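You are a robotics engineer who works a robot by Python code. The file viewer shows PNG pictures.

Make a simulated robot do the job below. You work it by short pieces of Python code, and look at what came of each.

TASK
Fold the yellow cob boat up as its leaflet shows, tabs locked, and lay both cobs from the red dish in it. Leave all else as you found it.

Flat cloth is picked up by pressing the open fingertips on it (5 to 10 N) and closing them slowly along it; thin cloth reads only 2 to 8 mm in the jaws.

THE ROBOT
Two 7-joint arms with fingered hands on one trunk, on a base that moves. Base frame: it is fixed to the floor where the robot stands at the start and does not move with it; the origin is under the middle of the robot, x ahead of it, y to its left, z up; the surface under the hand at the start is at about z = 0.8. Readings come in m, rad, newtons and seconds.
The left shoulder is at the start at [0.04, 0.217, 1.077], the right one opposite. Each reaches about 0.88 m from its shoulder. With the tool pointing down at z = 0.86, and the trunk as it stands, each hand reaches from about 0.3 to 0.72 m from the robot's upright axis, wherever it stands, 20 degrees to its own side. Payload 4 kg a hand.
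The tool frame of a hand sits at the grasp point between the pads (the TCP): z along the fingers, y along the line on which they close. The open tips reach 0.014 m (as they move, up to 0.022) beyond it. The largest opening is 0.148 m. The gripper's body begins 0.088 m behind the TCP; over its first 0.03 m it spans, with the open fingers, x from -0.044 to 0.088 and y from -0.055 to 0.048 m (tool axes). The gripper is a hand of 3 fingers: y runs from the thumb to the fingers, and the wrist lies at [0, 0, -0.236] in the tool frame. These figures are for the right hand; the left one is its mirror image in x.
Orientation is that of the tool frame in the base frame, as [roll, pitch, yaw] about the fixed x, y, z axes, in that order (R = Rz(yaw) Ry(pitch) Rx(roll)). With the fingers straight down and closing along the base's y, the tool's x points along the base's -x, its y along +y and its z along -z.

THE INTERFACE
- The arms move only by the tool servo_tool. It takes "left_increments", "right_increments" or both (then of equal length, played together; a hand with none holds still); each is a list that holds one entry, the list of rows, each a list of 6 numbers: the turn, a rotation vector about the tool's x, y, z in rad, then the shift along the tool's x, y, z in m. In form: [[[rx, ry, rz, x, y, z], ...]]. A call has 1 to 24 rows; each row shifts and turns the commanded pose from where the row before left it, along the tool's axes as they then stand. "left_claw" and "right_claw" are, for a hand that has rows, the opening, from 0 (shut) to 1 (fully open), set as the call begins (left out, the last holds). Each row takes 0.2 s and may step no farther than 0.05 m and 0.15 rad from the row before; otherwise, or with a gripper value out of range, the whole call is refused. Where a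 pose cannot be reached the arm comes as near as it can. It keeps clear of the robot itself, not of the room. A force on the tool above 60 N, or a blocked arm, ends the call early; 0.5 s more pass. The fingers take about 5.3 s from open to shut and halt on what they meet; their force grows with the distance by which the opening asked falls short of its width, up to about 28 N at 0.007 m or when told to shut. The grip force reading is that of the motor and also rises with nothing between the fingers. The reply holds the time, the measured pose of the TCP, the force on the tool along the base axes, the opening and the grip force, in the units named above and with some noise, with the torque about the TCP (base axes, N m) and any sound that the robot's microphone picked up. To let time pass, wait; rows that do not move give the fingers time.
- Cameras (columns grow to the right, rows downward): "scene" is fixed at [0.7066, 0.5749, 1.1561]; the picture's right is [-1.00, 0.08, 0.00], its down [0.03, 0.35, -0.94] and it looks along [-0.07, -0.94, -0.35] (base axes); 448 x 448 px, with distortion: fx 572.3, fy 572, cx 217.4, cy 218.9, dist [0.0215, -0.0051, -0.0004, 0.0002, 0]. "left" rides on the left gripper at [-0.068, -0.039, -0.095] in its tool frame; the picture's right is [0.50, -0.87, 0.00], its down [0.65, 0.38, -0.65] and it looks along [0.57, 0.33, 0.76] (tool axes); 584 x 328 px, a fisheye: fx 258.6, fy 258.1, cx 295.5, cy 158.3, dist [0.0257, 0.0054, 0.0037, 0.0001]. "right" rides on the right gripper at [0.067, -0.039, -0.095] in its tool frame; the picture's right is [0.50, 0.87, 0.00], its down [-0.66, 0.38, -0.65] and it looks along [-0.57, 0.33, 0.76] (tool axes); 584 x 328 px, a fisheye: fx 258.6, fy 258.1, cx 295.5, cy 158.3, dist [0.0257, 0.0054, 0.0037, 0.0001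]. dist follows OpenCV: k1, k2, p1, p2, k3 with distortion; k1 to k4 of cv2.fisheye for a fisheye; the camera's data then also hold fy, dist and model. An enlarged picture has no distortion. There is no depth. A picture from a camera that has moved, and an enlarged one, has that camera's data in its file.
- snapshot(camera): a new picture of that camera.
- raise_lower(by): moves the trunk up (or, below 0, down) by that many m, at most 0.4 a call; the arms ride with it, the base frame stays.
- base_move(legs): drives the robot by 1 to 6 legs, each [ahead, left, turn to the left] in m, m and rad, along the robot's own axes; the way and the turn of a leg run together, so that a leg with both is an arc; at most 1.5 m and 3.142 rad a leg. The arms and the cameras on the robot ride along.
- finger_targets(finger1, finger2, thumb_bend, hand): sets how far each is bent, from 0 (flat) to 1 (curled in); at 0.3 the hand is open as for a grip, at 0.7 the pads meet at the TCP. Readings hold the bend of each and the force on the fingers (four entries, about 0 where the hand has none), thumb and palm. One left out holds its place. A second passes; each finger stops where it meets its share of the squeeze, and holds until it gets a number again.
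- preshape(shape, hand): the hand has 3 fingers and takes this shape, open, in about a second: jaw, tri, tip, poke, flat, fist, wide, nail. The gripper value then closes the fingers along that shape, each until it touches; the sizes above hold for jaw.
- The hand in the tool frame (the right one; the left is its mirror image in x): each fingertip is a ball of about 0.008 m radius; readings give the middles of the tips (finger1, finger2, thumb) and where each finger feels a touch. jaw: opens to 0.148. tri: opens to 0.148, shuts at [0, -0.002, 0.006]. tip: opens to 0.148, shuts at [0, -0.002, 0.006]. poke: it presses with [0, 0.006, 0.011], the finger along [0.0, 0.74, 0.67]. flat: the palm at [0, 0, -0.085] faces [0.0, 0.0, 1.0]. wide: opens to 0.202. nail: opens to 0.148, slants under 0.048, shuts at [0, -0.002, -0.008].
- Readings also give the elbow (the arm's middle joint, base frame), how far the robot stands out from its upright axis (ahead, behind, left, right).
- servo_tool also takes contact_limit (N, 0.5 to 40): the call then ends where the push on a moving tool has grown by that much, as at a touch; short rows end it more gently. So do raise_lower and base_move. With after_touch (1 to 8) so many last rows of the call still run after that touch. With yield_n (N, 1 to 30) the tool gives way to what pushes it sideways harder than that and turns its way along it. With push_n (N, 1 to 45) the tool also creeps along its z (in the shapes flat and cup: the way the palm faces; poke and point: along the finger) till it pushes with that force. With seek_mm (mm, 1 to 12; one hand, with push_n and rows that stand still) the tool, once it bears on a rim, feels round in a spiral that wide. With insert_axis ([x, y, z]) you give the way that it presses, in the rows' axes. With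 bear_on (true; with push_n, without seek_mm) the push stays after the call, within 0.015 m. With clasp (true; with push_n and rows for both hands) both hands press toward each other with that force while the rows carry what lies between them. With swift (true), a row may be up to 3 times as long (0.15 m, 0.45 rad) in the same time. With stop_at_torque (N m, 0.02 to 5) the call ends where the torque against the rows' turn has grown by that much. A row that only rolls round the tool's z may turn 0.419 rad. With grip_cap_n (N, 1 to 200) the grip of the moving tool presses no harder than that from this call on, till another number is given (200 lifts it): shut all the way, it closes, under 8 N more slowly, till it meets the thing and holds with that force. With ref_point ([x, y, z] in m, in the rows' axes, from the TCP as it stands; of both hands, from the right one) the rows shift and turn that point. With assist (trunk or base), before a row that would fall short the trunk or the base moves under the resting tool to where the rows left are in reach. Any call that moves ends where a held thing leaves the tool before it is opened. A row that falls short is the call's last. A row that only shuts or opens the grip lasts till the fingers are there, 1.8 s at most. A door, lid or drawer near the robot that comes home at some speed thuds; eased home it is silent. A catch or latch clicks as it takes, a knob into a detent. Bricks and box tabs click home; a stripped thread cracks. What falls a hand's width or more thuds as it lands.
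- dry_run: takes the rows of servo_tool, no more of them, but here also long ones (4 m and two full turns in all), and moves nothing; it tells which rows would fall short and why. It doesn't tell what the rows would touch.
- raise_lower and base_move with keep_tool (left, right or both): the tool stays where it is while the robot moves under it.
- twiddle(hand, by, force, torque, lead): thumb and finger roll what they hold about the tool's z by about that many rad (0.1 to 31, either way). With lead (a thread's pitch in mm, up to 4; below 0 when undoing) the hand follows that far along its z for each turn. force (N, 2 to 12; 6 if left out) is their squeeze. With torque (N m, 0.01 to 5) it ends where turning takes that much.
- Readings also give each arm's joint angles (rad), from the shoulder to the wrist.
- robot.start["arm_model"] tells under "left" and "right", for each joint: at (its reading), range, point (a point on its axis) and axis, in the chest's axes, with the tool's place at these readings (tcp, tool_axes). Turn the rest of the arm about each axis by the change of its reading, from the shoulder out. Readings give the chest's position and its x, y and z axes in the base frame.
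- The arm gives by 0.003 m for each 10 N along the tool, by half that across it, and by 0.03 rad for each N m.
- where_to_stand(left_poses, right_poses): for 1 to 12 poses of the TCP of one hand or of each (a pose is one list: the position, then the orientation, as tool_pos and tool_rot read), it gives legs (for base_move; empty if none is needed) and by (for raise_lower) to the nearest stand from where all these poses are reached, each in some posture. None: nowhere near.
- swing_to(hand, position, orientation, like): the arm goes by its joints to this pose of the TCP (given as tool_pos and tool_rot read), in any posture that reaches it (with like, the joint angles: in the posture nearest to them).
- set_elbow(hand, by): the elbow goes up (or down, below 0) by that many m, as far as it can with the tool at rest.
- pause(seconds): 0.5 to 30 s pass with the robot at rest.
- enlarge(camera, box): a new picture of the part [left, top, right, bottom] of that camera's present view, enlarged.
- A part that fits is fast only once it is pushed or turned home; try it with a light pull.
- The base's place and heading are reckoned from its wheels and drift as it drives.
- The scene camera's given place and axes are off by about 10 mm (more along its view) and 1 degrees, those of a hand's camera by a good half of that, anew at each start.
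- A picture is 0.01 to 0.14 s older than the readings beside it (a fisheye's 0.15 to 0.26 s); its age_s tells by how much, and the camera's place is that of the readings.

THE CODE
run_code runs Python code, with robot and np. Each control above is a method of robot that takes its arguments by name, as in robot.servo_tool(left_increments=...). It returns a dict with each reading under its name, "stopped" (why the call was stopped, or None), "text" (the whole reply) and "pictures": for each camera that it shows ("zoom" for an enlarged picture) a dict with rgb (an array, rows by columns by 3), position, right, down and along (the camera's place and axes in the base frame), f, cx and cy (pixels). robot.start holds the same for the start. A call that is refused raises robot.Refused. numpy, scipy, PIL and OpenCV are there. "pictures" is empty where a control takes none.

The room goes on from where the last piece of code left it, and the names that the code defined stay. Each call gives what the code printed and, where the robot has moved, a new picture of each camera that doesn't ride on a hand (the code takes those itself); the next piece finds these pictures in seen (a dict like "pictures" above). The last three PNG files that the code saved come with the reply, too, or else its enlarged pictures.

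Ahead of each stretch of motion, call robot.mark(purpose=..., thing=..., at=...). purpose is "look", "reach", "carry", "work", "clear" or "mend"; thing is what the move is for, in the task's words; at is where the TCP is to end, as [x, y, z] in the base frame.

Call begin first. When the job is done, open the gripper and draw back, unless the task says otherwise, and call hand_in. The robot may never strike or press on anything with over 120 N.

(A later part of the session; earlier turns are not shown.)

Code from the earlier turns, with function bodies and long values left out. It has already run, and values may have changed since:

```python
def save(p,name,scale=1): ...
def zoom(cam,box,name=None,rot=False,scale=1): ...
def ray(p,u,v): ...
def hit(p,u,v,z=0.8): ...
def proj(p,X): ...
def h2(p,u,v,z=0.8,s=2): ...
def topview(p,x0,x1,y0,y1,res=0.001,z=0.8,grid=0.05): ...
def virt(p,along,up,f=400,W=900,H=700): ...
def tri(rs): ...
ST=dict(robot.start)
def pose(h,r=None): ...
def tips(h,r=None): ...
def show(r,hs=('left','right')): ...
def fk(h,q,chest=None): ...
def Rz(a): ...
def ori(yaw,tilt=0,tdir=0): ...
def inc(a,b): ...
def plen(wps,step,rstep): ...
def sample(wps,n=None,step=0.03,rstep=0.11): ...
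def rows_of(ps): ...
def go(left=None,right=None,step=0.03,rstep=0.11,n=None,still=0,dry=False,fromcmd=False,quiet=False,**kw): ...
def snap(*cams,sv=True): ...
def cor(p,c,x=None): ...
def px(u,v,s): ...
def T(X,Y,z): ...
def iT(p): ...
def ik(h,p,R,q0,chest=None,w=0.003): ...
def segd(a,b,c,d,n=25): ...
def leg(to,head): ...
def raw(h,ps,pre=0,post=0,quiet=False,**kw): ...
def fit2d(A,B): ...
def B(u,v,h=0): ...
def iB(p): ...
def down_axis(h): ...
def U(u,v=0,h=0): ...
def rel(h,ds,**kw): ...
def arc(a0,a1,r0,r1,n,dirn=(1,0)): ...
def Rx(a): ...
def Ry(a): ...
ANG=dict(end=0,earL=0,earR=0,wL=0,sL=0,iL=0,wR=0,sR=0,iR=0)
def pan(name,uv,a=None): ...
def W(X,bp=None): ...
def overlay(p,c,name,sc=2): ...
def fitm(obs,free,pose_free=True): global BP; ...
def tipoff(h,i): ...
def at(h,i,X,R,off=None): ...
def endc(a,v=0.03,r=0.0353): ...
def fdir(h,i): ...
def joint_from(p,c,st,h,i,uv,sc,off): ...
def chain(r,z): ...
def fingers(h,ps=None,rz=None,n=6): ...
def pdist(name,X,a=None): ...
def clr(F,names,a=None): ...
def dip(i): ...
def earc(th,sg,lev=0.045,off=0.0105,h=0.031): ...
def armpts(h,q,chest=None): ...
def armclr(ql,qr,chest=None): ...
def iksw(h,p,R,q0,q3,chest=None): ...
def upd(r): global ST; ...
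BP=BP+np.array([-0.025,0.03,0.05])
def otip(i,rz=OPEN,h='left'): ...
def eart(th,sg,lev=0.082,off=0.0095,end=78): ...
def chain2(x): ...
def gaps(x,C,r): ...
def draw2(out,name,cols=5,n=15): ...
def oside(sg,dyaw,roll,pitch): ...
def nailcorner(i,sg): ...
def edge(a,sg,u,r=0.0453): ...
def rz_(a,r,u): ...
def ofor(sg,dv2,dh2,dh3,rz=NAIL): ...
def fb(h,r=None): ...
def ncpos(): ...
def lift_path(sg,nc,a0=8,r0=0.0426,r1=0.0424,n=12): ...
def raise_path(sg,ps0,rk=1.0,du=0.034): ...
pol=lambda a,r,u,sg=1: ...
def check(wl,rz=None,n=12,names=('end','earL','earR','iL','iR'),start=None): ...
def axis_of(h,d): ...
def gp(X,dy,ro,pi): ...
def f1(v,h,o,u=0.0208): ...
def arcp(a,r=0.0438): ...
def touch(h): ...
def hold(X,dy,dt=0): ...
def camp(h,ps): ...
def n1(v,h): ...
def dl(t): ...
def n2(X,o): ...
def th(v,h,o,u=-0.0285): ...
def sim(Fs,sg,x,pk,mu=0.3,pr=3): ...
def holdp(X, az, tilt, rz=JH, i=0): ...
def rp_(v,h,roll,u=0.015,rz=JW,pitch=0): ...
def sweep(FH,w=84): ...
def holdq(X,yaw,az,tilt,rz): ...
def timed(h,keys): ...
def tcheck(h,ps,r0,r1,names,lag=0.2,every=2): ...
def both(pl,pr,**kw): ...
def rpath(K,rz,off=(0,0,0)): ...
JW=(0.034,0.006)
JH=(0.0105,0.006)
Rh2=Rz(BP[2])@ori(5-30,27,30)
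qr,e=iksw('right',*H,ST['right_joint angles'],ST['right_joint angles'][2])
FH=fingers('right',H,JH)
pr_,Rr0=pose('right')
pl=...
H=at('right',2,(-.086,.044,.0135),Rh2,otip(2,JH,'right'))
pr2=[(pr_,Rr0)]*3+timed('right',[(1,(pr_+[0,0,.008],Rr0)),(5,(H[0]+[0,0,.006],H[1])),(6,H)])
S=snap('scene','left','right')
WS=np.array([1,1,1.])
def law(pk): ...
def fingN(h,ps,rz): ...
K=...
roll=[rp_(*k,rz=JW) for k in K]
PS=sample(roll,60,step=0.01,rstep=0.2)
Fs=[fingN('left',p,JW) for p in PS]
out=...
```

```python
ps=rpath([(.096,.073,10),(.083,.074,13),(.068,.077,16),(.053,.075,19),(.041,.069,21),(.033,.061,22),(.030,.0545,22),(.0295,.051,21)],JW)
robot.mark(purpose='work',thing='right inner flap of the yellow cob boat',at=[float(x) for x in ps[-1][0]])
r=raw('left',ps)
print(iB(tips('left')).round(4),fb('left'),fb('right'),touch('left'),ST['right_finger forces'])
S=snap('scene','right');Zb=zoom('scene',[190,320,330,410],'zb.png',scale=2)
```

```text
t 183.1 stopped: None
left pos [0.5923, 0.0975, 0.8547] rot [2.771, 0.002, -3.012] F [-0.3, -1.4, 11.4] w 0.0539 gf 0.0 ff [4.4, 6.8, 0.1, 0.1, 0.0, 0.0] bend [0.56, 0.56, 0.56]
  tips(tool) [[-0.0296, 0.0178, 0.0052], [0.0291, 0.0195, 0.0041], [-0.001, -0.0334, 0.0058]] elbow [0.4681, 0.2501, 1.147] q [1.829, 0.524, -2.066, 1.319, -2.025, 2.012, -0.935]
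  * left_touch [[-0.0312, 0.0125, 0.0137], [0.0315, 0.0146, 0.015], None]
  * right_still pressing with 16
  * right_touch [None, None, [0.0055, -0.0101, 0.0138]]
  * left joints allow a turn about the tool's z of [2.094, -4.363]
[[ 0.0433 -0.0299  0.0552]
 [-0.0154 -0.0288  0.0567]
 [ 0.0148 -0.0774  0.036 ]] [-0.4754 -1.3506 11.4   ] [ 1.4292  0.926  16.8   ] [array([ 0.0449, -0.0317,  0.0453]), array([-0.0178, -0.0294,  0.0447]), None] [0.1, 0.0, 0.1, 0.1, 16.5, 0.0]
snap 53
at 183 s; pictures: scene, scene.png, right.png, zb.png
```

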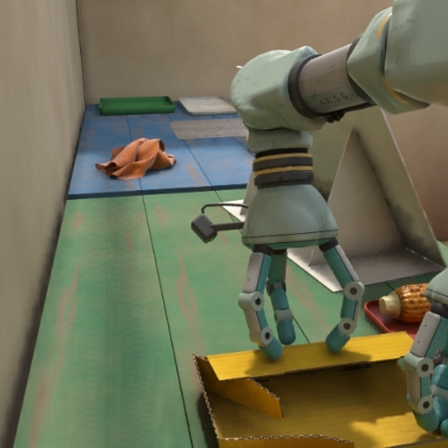

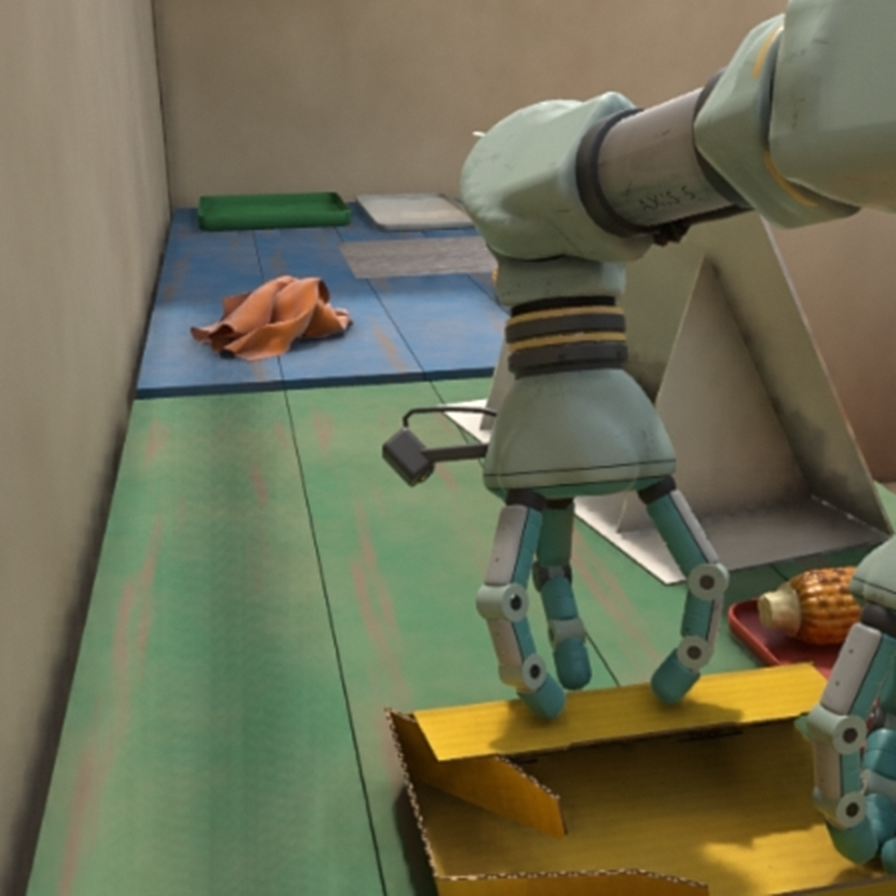

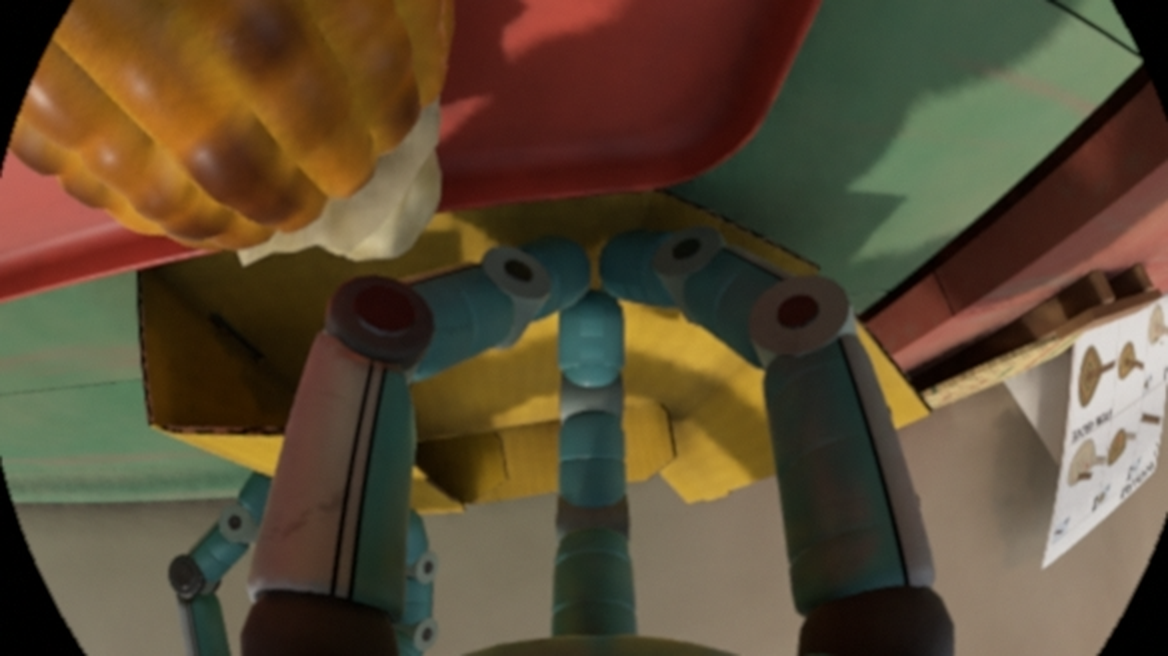

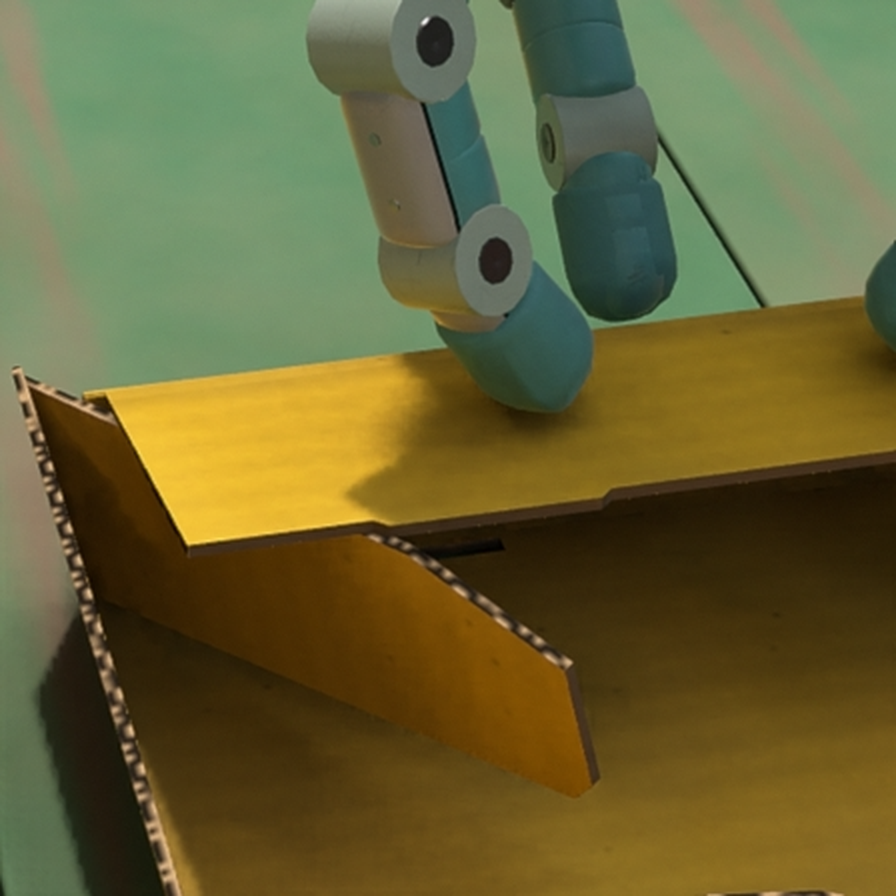

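```python
Za=zoom('scene',[188,340,238,390],'za.png',scale=2);Zd=zoom('left',[80,0,240,120],'zd.png',scale=1.5)
ANG.update(wR=100,sR=70,iR=10,end=80,earR=140)
fitm([('right',S['right'],2,(154,424),'wR',[(-.1065,-.1075)]),('right',S['right'],2,(214,315),'base',[(-.075,-.0593)]),('right',S['right'],2,(260,357),'base',[(-.0383,-.0593)]),('scene',Zb,2,(189,556),'iR',[(.1005,-.1555)]),('scene',Zb,2,(84,399),'wR',[(.1065,-.1075)]),('scene',Zb,2,(21,368),'end',[(.1495,-.0618)]),('scene',Zb,2,(567,668),'earR',[(.1322,-.1635)]),('scene',Zb,2,(594,781),'earR',[(.112,-.1635)]),('scene',Zb,2,(577,798),'earR',[(.1083,-.1596)]),('scene',Zb,2,(502,545),'base',[(.0383,-.0593)]),('right',S['right'],2,(508,476),'earR',[(.1322,-.1635)]),('right',S['right'],2,(465,502),'earR',[(.143,-.1387)]),('scene',S['scene'],2,(743,733),'base',[(-.075,-.0593)])],['wR','iR','end','earR'])
for fl in [(.148,-.0618),(.1475,-.072),(.147,-.08),(.146,-.095),(.145,-.11),(.144,-.125),(.143,-.1387),(.1083,-.1596)]:
    X=pan('earR',[fl]);print(fl,X.round(4),pdist('iR',X).round(4),pdist('sR',X).round(4),pdist('wR',X).round(4))
print(pan('iR',[(0,-.113),(0,-.1555)]),clr(fingers('right'),['iR']))
```

```text
BP [0.5849 0.0877 0.8012] 6.84 {'end': 78.7, 'earL': 68.1, 'earR': 144.0, 'wL': 42.3, 'sL': 13, 'iL': 14, 'wR': 106.7, 'sR': 70, 'iR': -1.5} res mm [0.9 1.1 1.1 0.  0.4 0.9 0.5 0.3 0.5 0.7 1.4 2.3 0.6]
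(0.148, -0.0618) [[ 0.1147 -0.0618  0.0407]] [0.018] [0.0139] [0.011]
(0.1475, -0.072) [[ 0.1087 -0.0536  0.0414]] [0.0078] [0.0044] [0.0015]
(0.147, -0.08) [[ 0.104  -0.0471  0.0418]] [-0.0001] [-0.0003] [0.005]
(0.146, -0.095) [[ 0.0951 -0.035   0.0426]] [-0.0001] [0.011] [0.0172]
(0.145, -0.11) [[ 0.0863 -0.0228  0.0433]] [0.0001] [0.0231] [0.0293]
(0.144, -0.125) [[ 0.0774 -0.0107  0.0441]] [0.0004] [0.0353] [0.0415]
(0.143, -0.1387) [[0.0693 0.0004 0.0447]] [0.0021] [0.0464] [0.0526]
(0.1083, -0.1596) [[0.0504 0.0173 0.0131]] [0.0374] [0.0695] [0.0746]
[[ 0.     -0.0466  0.0415]
 [ 0.     -0.0043  0.045 ]] {'iR': [62.9, 37.5, 8.1]}
at 183 s; pictures: za.png, zd.png
```

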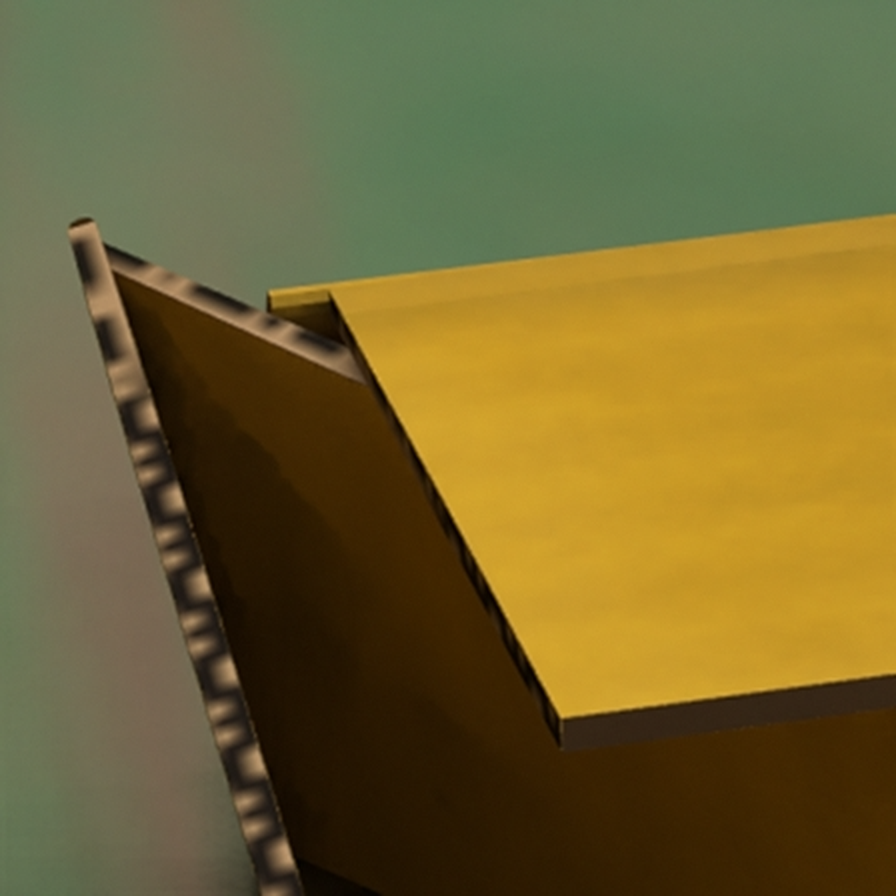

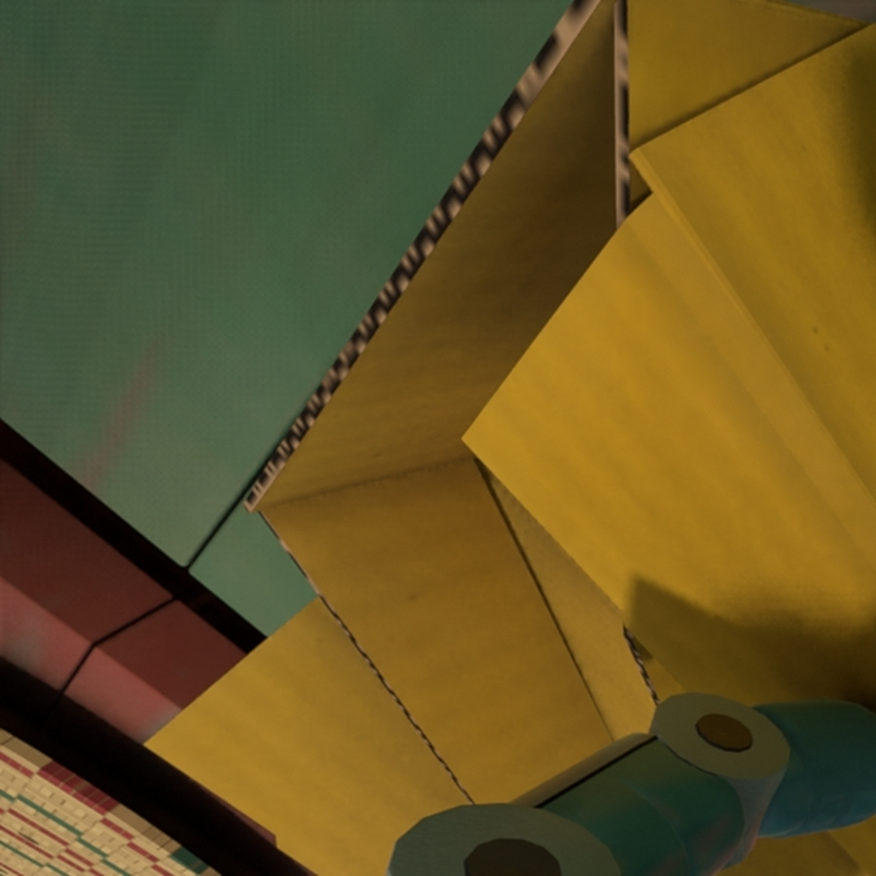

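```python
robot.mark(purpose='mend',thing='right side wall of the yellow cob boat',at=[float(x) for x in pose('left')[0]+U(0,-.017,.004)])
r=rel('left',[(0,-.002,.003),(0,-.007,.001),(0,-.008,0)])
print(iB(tips('left')).round(4),fb('left'),fb('right'),touch('left'),ST['right_finger forces'])
S=snap('right');Zb=zoom('scene',[190,320,330,410],'zb.png',scale=2);Za=zoom('scene',[188,335,238,385],'za.png',scale=2)
```

```text
t 184.3 stopped: None
left pos [0.5947, 0.083, 0.8574] rot [2.77, -0.002, -3.01] F [-0.6, 2.6, 7.4] w 0.0511 gf 0.0 ff [2.7, 4.4, 0.1, 0.0, 0.1, 0.1] bend [0.56, 0.56, 0.56]
  tips(tool) [[-0.0288, 0.0183, 0.0065], [0.0305, 0.0173, 0.007], [-0.001, -0.0334, 0.0058]] elbow [0.4661, 0.2335, 1.1448] q [1.824, 0.482, -2.065, 1.265, -2.012, 2.023, -0.953]
  * left_touch [[-0.0314, 0.014, 0.0166], [0.0323, 0.0137, 0.0167], None]
  * right_still pressing with 16
  * right_touch [None, None, [0.0048, -0.0102, 0.0133]]
  * left joints allow a turn about the tool's z of [2.094, -4.363]
[[ 0.0421 -0.0426  0.0567]
 [-0.0172 -0.0441  0.056 ]
 [ 0.0149 -0.0914  0.0387]] [-0.2862  2.6529  7.4   ] [ 2.756  1.986 15.1  ] [array([ 0.0447, -0.0429,  0.0458]), array([-0.019 , -0.0439,  0.0457]), None] [0.0, 0.0, 0.0, 0.0, 14.7, 0.0]
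snap 54
at 184 s; pictures: scene, right.png, zb.png, za.png
```

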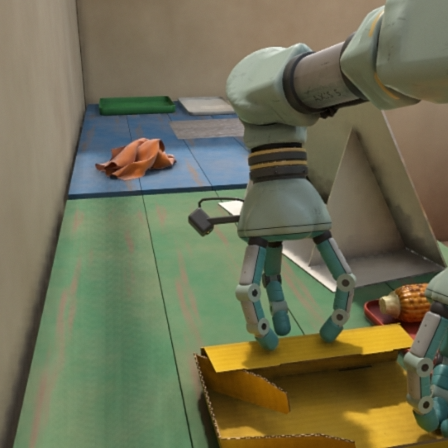

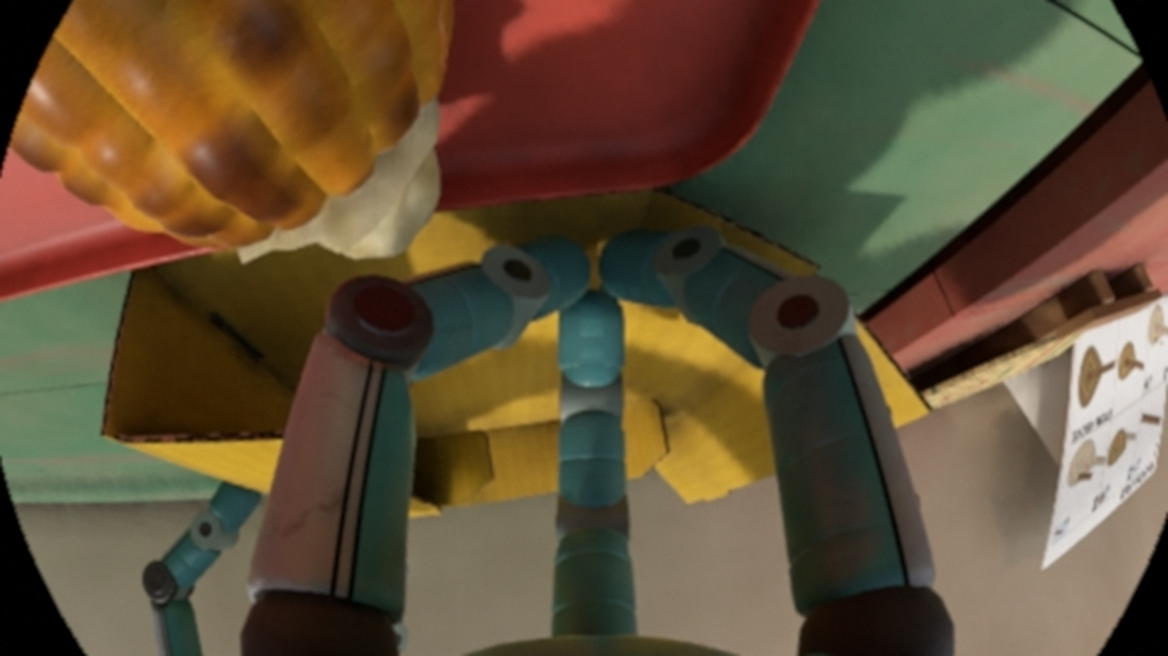

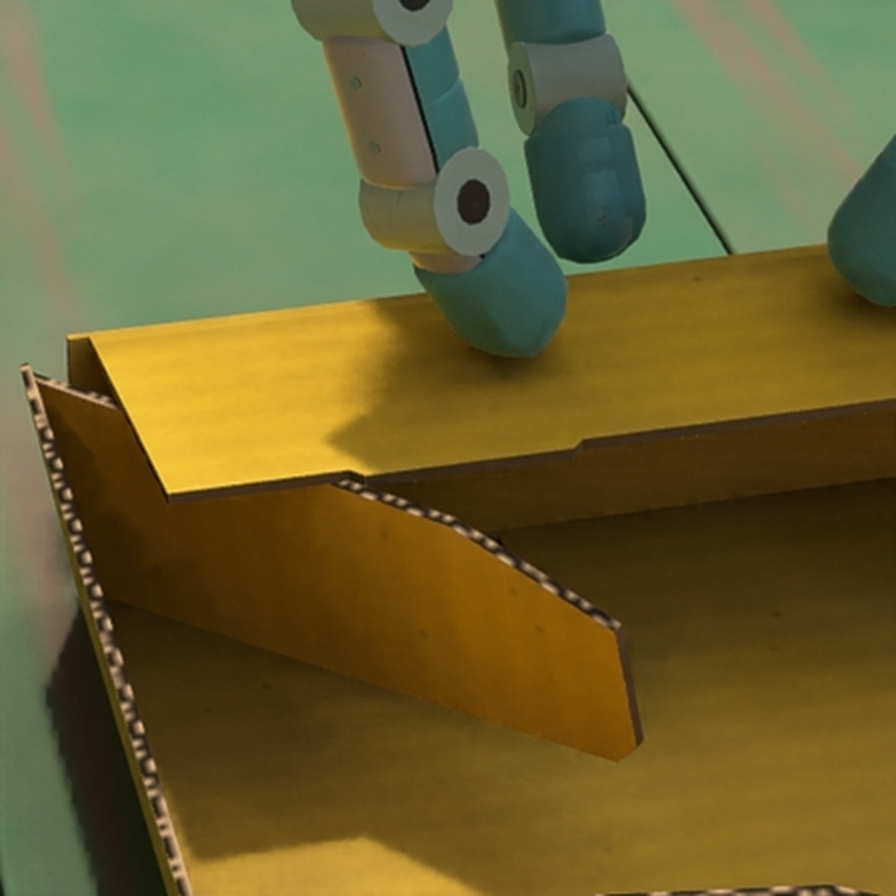

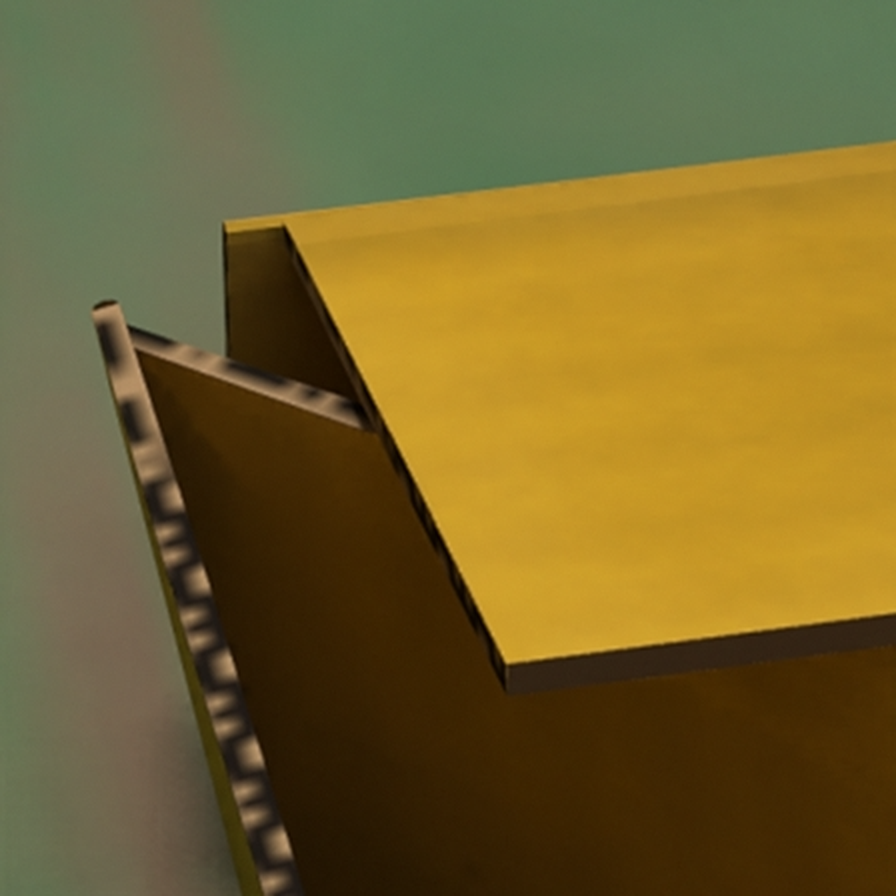

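```python
def f2(u,v,h,roll,pitch,dy=0,rz=None): return at('left',1,(u,-v,h),oside(-1,-60+dy,roll,pitch),otip(1,rz or JW))
ANG.update(wR=107,sR=70,iR=-2)
wl=[f2(.005,.016,.0562,18,0),f2(.069,.013,.0562,6,0),f2(.0725,.014,.0558,4,12),f2(.0725,.027,.0545,4,12),f2(.070,.026,.028,0,5)]
q=np.array(ST['left_joint angles'])
for w in wl:
    q,e=iksw('left',*w,q,-2.05);print(fingers('left',w,JW)[:,18].round(4).tolist(),round(e,4),q.round(2),armclr(q,ST['right_joint angles']),clr(fingers('left',w,JW),['end','earR','wR']),np.min(np.linalg.norm(fingers('left',w,JW).reshape(-1,1,3)-fingers('right').reshape(1,-1,3),axis=-1)).round(3))
go(left=wl,dry=True)
```

```text
[[0.0639, -0.016, 0.0562], [0.005, -0.016, 0.0562], [0.0344, -0.0645, 0.0404]] 0.0 [ 1.83  0.58 -2.05  1.3  -2.02  1.97 -0.99] (0.071, 0.164) {'end': [42.6, 102.6, 70.6], 'earR': [9.1, 53.6, 55.7], 'wR': [30.8, 30.8, 2.3]} 0.083
[[0.1279, -0.013, 0.0562], [0.069, -0.013, 0.0562], [0.0984, -0.0637, 0.0509]] 0.0 [ 1.82  0.62 -2.05  1.06 -1.84  1.78 -1.17] (0.077, 0.247) {'end': [10.0, 40.0, 10.7], 'earR': [33.7, 5.3, 7.8], 'wR': [38.7, 33.6, 5.9]} 0.129
[[0.1301, -0.014, 0.0436], [0.0725, -0.014, 0.0558], [0.1006, -0.0649, 0.0462]] 0.0 [ 1.71  0.48 -2.05  0.59 -1.77  2.04 -1.62] (0.03, 0.284) {'end': [5.7, 36.6, 7.2], 'earR': [32.6, 4.0, 4.7], 'wR': [36.6, 32.5, 4.4]} 0.14
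[[0.1301, -0.027, 0.0423], [0.0725, -0.027, 0.0545], [0.1006, -0.0779, 0.0449]] 0.0 [ 1.69  0.43 -2.05  0.51 -1.78  2.06 -1.65] (0.016, 0.271) {'end': [5.7, 36.2, 13.5], 'earR': [25.0, 8.1, 12.3], 'wR': [26.1, 20.1, 16.4]} 0.145
[[0.1287, -0.026, 0.0229], [0.07, -0.026, 0.028], [0.0993, -0.077, 0.0254]] 0.0 [ 1.75  0.6  -2.05  0.93 -1.68  1.7  -1.26] (0.065, 0.269) {'end': [7.7, 33.3, 11.1], 'earR': [27.0, 2.8, 9.9], 'wR': [29.3, 20.5, 9.9]} 0.132
every row is in reach
left fingertips at the last pose, as now bent (base frame): [[0.705, 0.132, 0.82], [0.647, 0.124, 0.825], [0.683, 0.077, 0.824]]
at 184 s; pictures: scene
```

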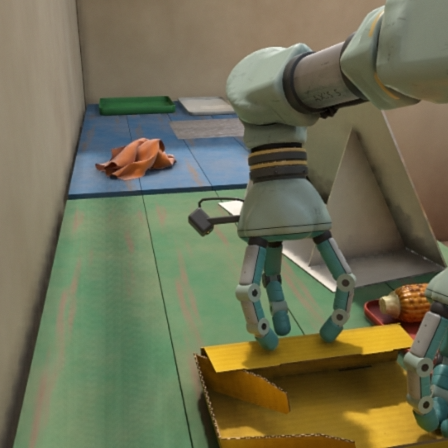

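```python
ps=timed('left',[(3,f2(.0,.018,.0565,13,0)),(7,f2(.068,.0145,.0565,4,1)),(10,f2(.0705,.016,.0558,2,12)),(12,f2(.0705,.028,.0548,2,12))])
ps[0]=(ps[0][0]+U(0,-.002,-.001),ps[0][1])
robot.mark(purpose='work',thing='end wall of the yellow cob boat',at=[float(x) for x in ps[-1][0]])
r=raw('left',ps)
print(iB(tips('left')).round(4),fb('left'),fb('right'),touch('left'),ST['right_finger forces'])
S=snap('left','right');Zb=zoom('scene',[170,310,310,420],'zb.png',scale=2)
```

```text
t 187.3 stopped: None
left pos [0.6806, 0.1115, 0.8566] rot [3.109, -0.209, -3.03] F [-0.5, 1.4, 3.0] w 0.0532 gf 0.1 ff [0.0, 3.0, 0.0, 0.0, 0.0, 0.1] bend [0.55, 0.56, 0.56]
  tips(tool) [[-0.0304, 0.0177, 0.0064], [0.0296, 0.017, 0.0047], [-0.001, -0.0334, 0.0058]] elbow [0.4709, 0.2266, 1.1107] q [1.696, 0.475, -1.986, 0.581, -1.789, 2.033, -1.607]
  * left_touch [None, [0.0254, 0.0219, 0.0146], None]
  * right_still pressing with 16
  * right_touch [None, None, [0.0054, -0.0098, 0.0143]]
  * left joints allow a turn about the tool's z of [1.396, -4.712]
[[ 0.1309 -0.0266  0.0434]
 [ 0.0725 -0.0269  0.0575]
 [ 0.1015 -0.0775  0.0485]] [-0.3298  1.4496  3.    ] [ 1.0246  0.985  15.7   ] [None, array([ 0.0747, -0.0217,  0.0471]), None] [0.0, 0.0, 0.1, 0.0, 15.3, 0.1]
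snap 55
at 188 s; pictures: scene, left.png, right.png, zb.png
```

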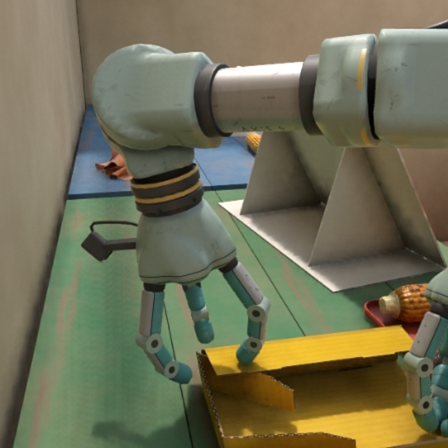

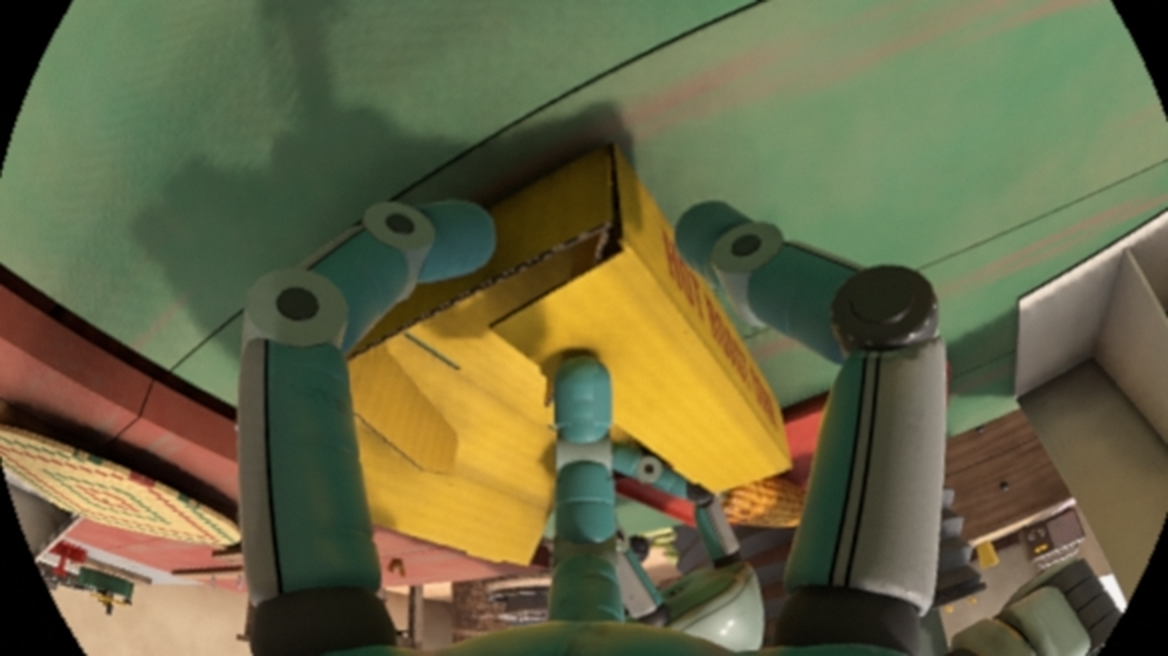

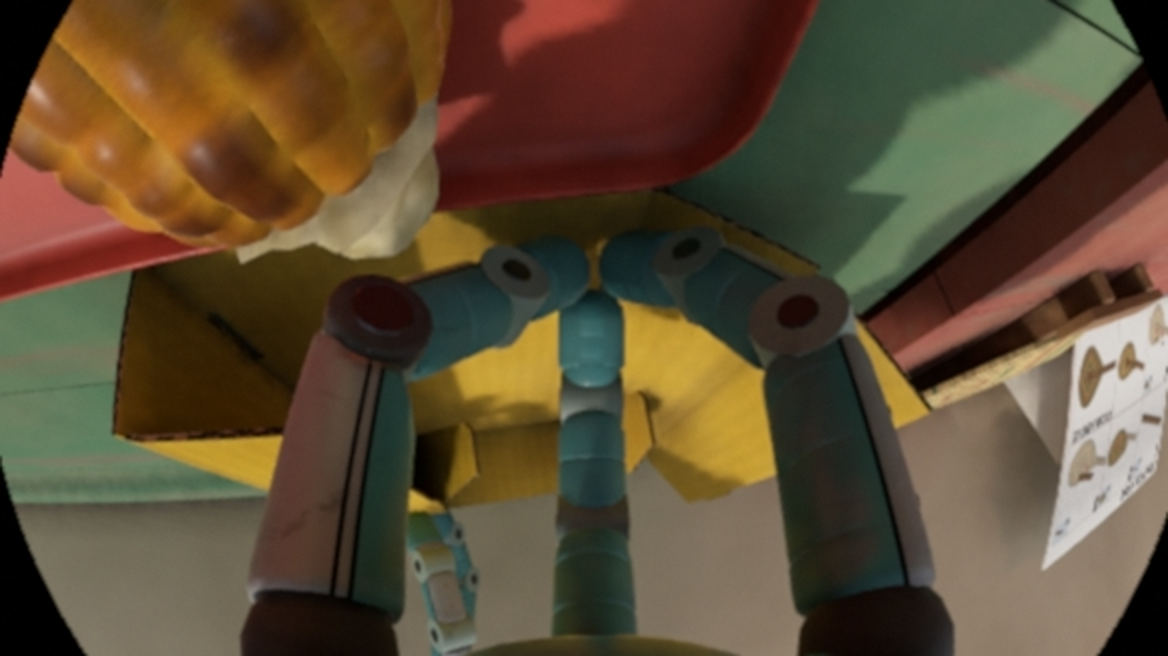

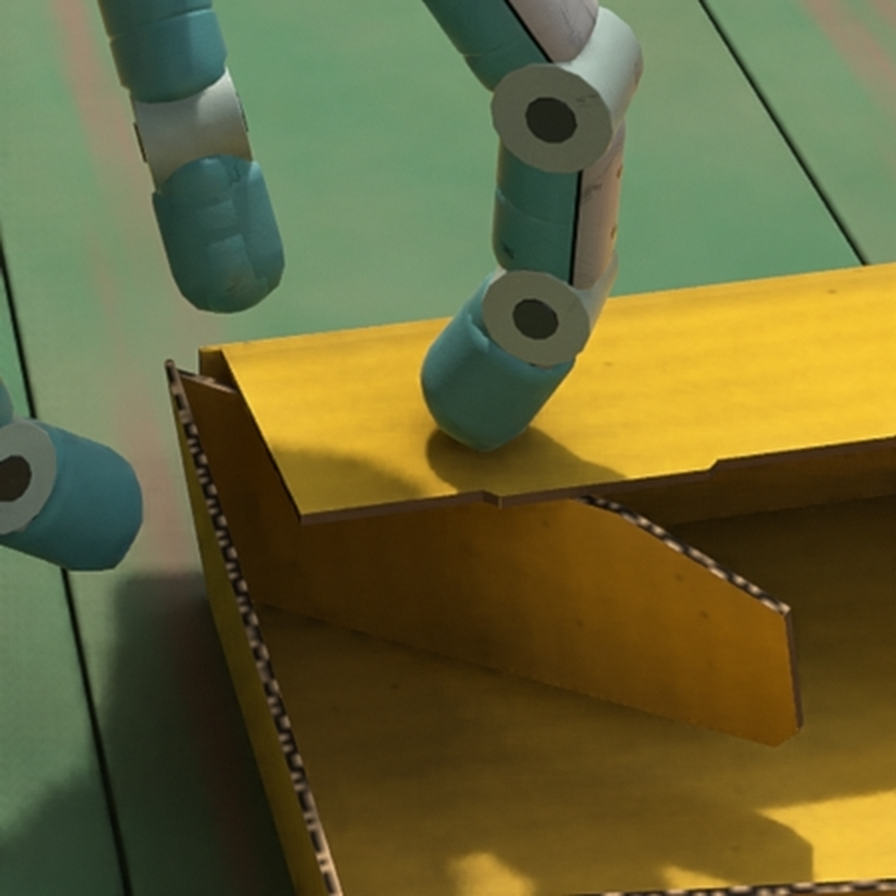

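```python
rel('left',[(0,-.0045,-.002)],quiet=True)
r=upd(robot.finger_targets(finger1=0.66,hand='left'));show(r,['left'])
print(iB(tips('left')).round(4),fb('left'),fb('right'),touch('left'),ST['right_finger forces'])
S=snap('left','right');Zb=zoom('scene',[170,310,310,420],'zb.png',scale=2)
```

```text
t 189.8 stopped: None
left pos [0.6807, 0.1059, 0.8542] rot [3.109, -0.208, -3.03] F [1.6, 0.8, 0.9] w 0.0256 gf 1.6 ff [1.5, 1.4, 0.0, 0.0, 0.1, 0.1] bend [0.69, 0.56, 0.56]
  tips(tool) [[-0.0114, 0.0042, 0.0054], [0.031, 0.0157, 0.006], [-0.001, -0.0334, 0.0058]] elbow [0.471, 0.2198, 1.1057] q [1.688, 0.454, -1.988, 0.548, -1.787, 2.035, -1.62]
  * left_mean force [1.09, 1.06, 1.71]
  * left_touch [[-0.0054, 0.0048, 0.0075], [0.028, 0.0195, 0.0161], None]
  * right_mean force [-0.05, 0.51, 15.41]
  * right_still pressing with 16
  * right_touch [None, None, [0.0045, -0.0103, 0.0137]]
[[ 0.1118 -0.0456  0.0455]
 [ 0.0703 -0.0337  0.054 ]
 [ 0.101  -0.0831  0.0461]] [1.2084 0.9227 1.71  ] [ 0.0111  0.5123 15.41  ] [array([ 0.1055, -0.0449,  0.0447]), array([ 0.0712, -0.0296,  0.0437]), None] [0.0, 0.0, 0.0, 0.0, 15.6, 0.0]
snap 56
at 190 s; pictures: scene, left.png, right.png, zb.png
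```

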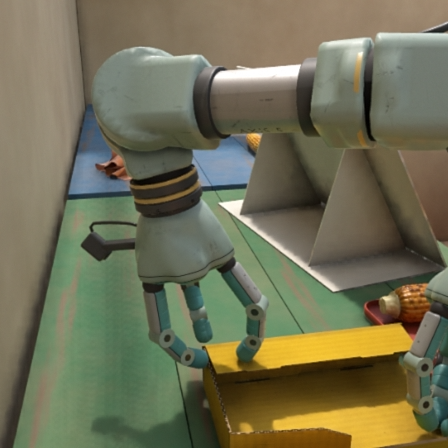

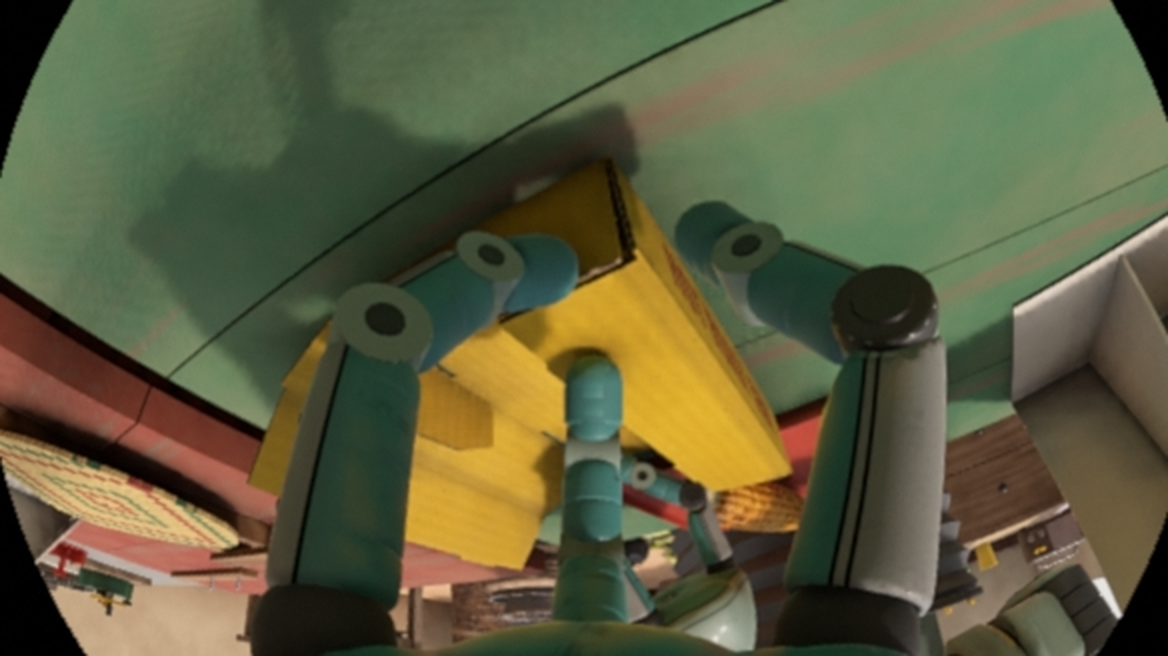

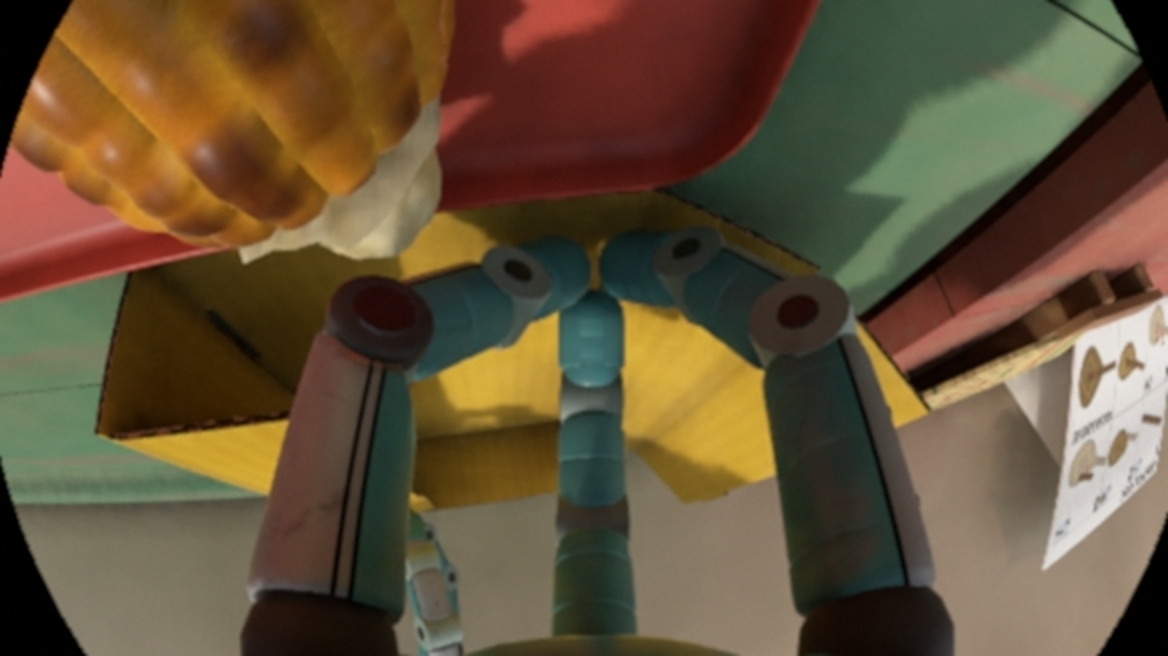

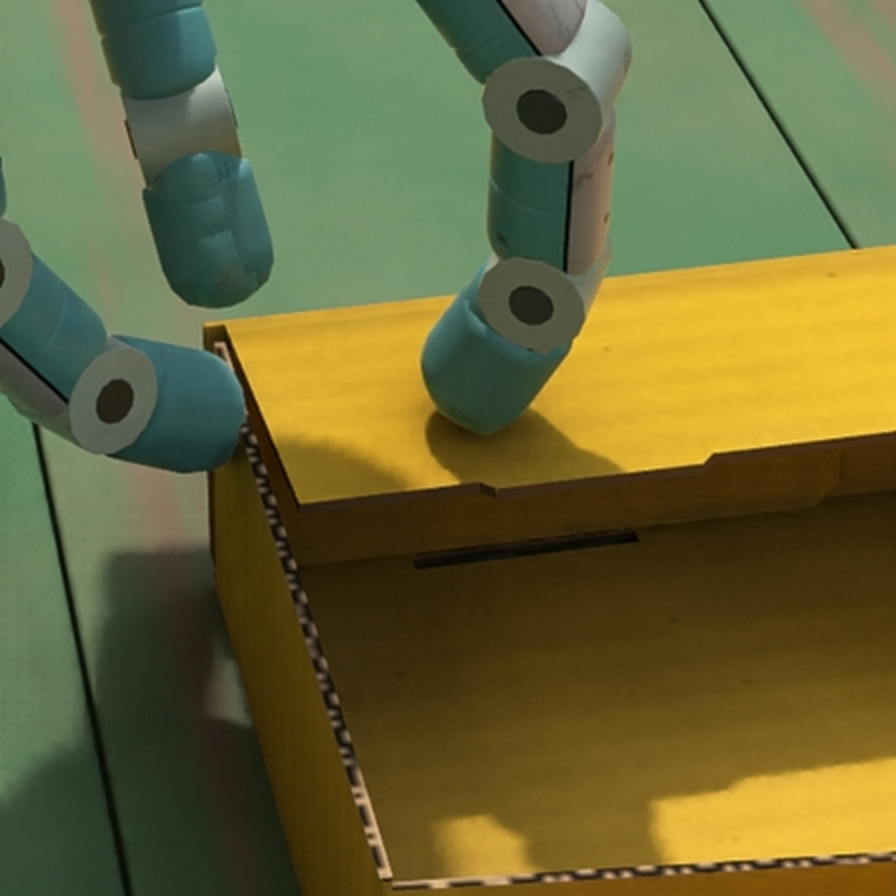

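```python
JW=(0.0285,0.006)
ps=timed('left',[(3,f2(.069,.034,.0542,7,-3)),(6,f2(.034,.035,.054,16,-2)),(8,f2(.020,.035,.052,18,0)),(10,f2(.020,.0345,.044,17,0))])
robot.mark(purpose='work',thing='right inner flap of the yellow cob boat',at=[float(x) for x in ps[-1][0]])
r=raw('left',ps,left_claw=0.277)
print(iB(tips('left')).round(4),fb('left'),fb('right'),touch('left'),ST['right_finger forces'])
S=snap('left','right');Zb=zoom('scene',[180,300,430,448],'zb.png',scale=2)
```

```text
t 192.4 stopped: None
left pos [0.625, 0.0979, 0.8447] rot [2.843, 0.002, -3.018] F [0.4, 0.7, 3.4] w 0.0406 gf 0.1 ff [0.1, 2.4, 0.0, 0.0, 0.0, 0.1] bend [0.59, 0.58, 0.59]
  tips(tool) [[-0.0248, 0.0137, 0.0065], [0.0267, 0.0134, 0.0058], [0.0006, -0.0281, 0.0058]] elbow [0.4675, 0.2527, 1.1395] q [1.801, 0.531, -2.059, 1.201, -1.983, 1.923, -1.007]
  * left_touch [None, [0.0287, 0.0105, 0.0163], None]
  * right_still pressing with 16
  * right_touch [None, None, [0.0048, -0.0101, 0.0139]]
  * left joints allow a turn about the tool's z of [1.92, -4.363]
[[ 0.0701 -0.0361  0.0414]
 [ 0.0186 -0.0368  0.0418]
 [ 0.0449 -0.0763  0.0297]] [0.4805 0.6474 3.4   ] [ 0.1945  0.7824 14.6   ] [None, array([ 0.0167, -0.0365,  0.031 ]), None] [0.0, 0.0, 0.0, 0.1, 14.8, 0.1]
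snap 57
at 192 s; pictures: scene, left.png, right.png, zb.png
```

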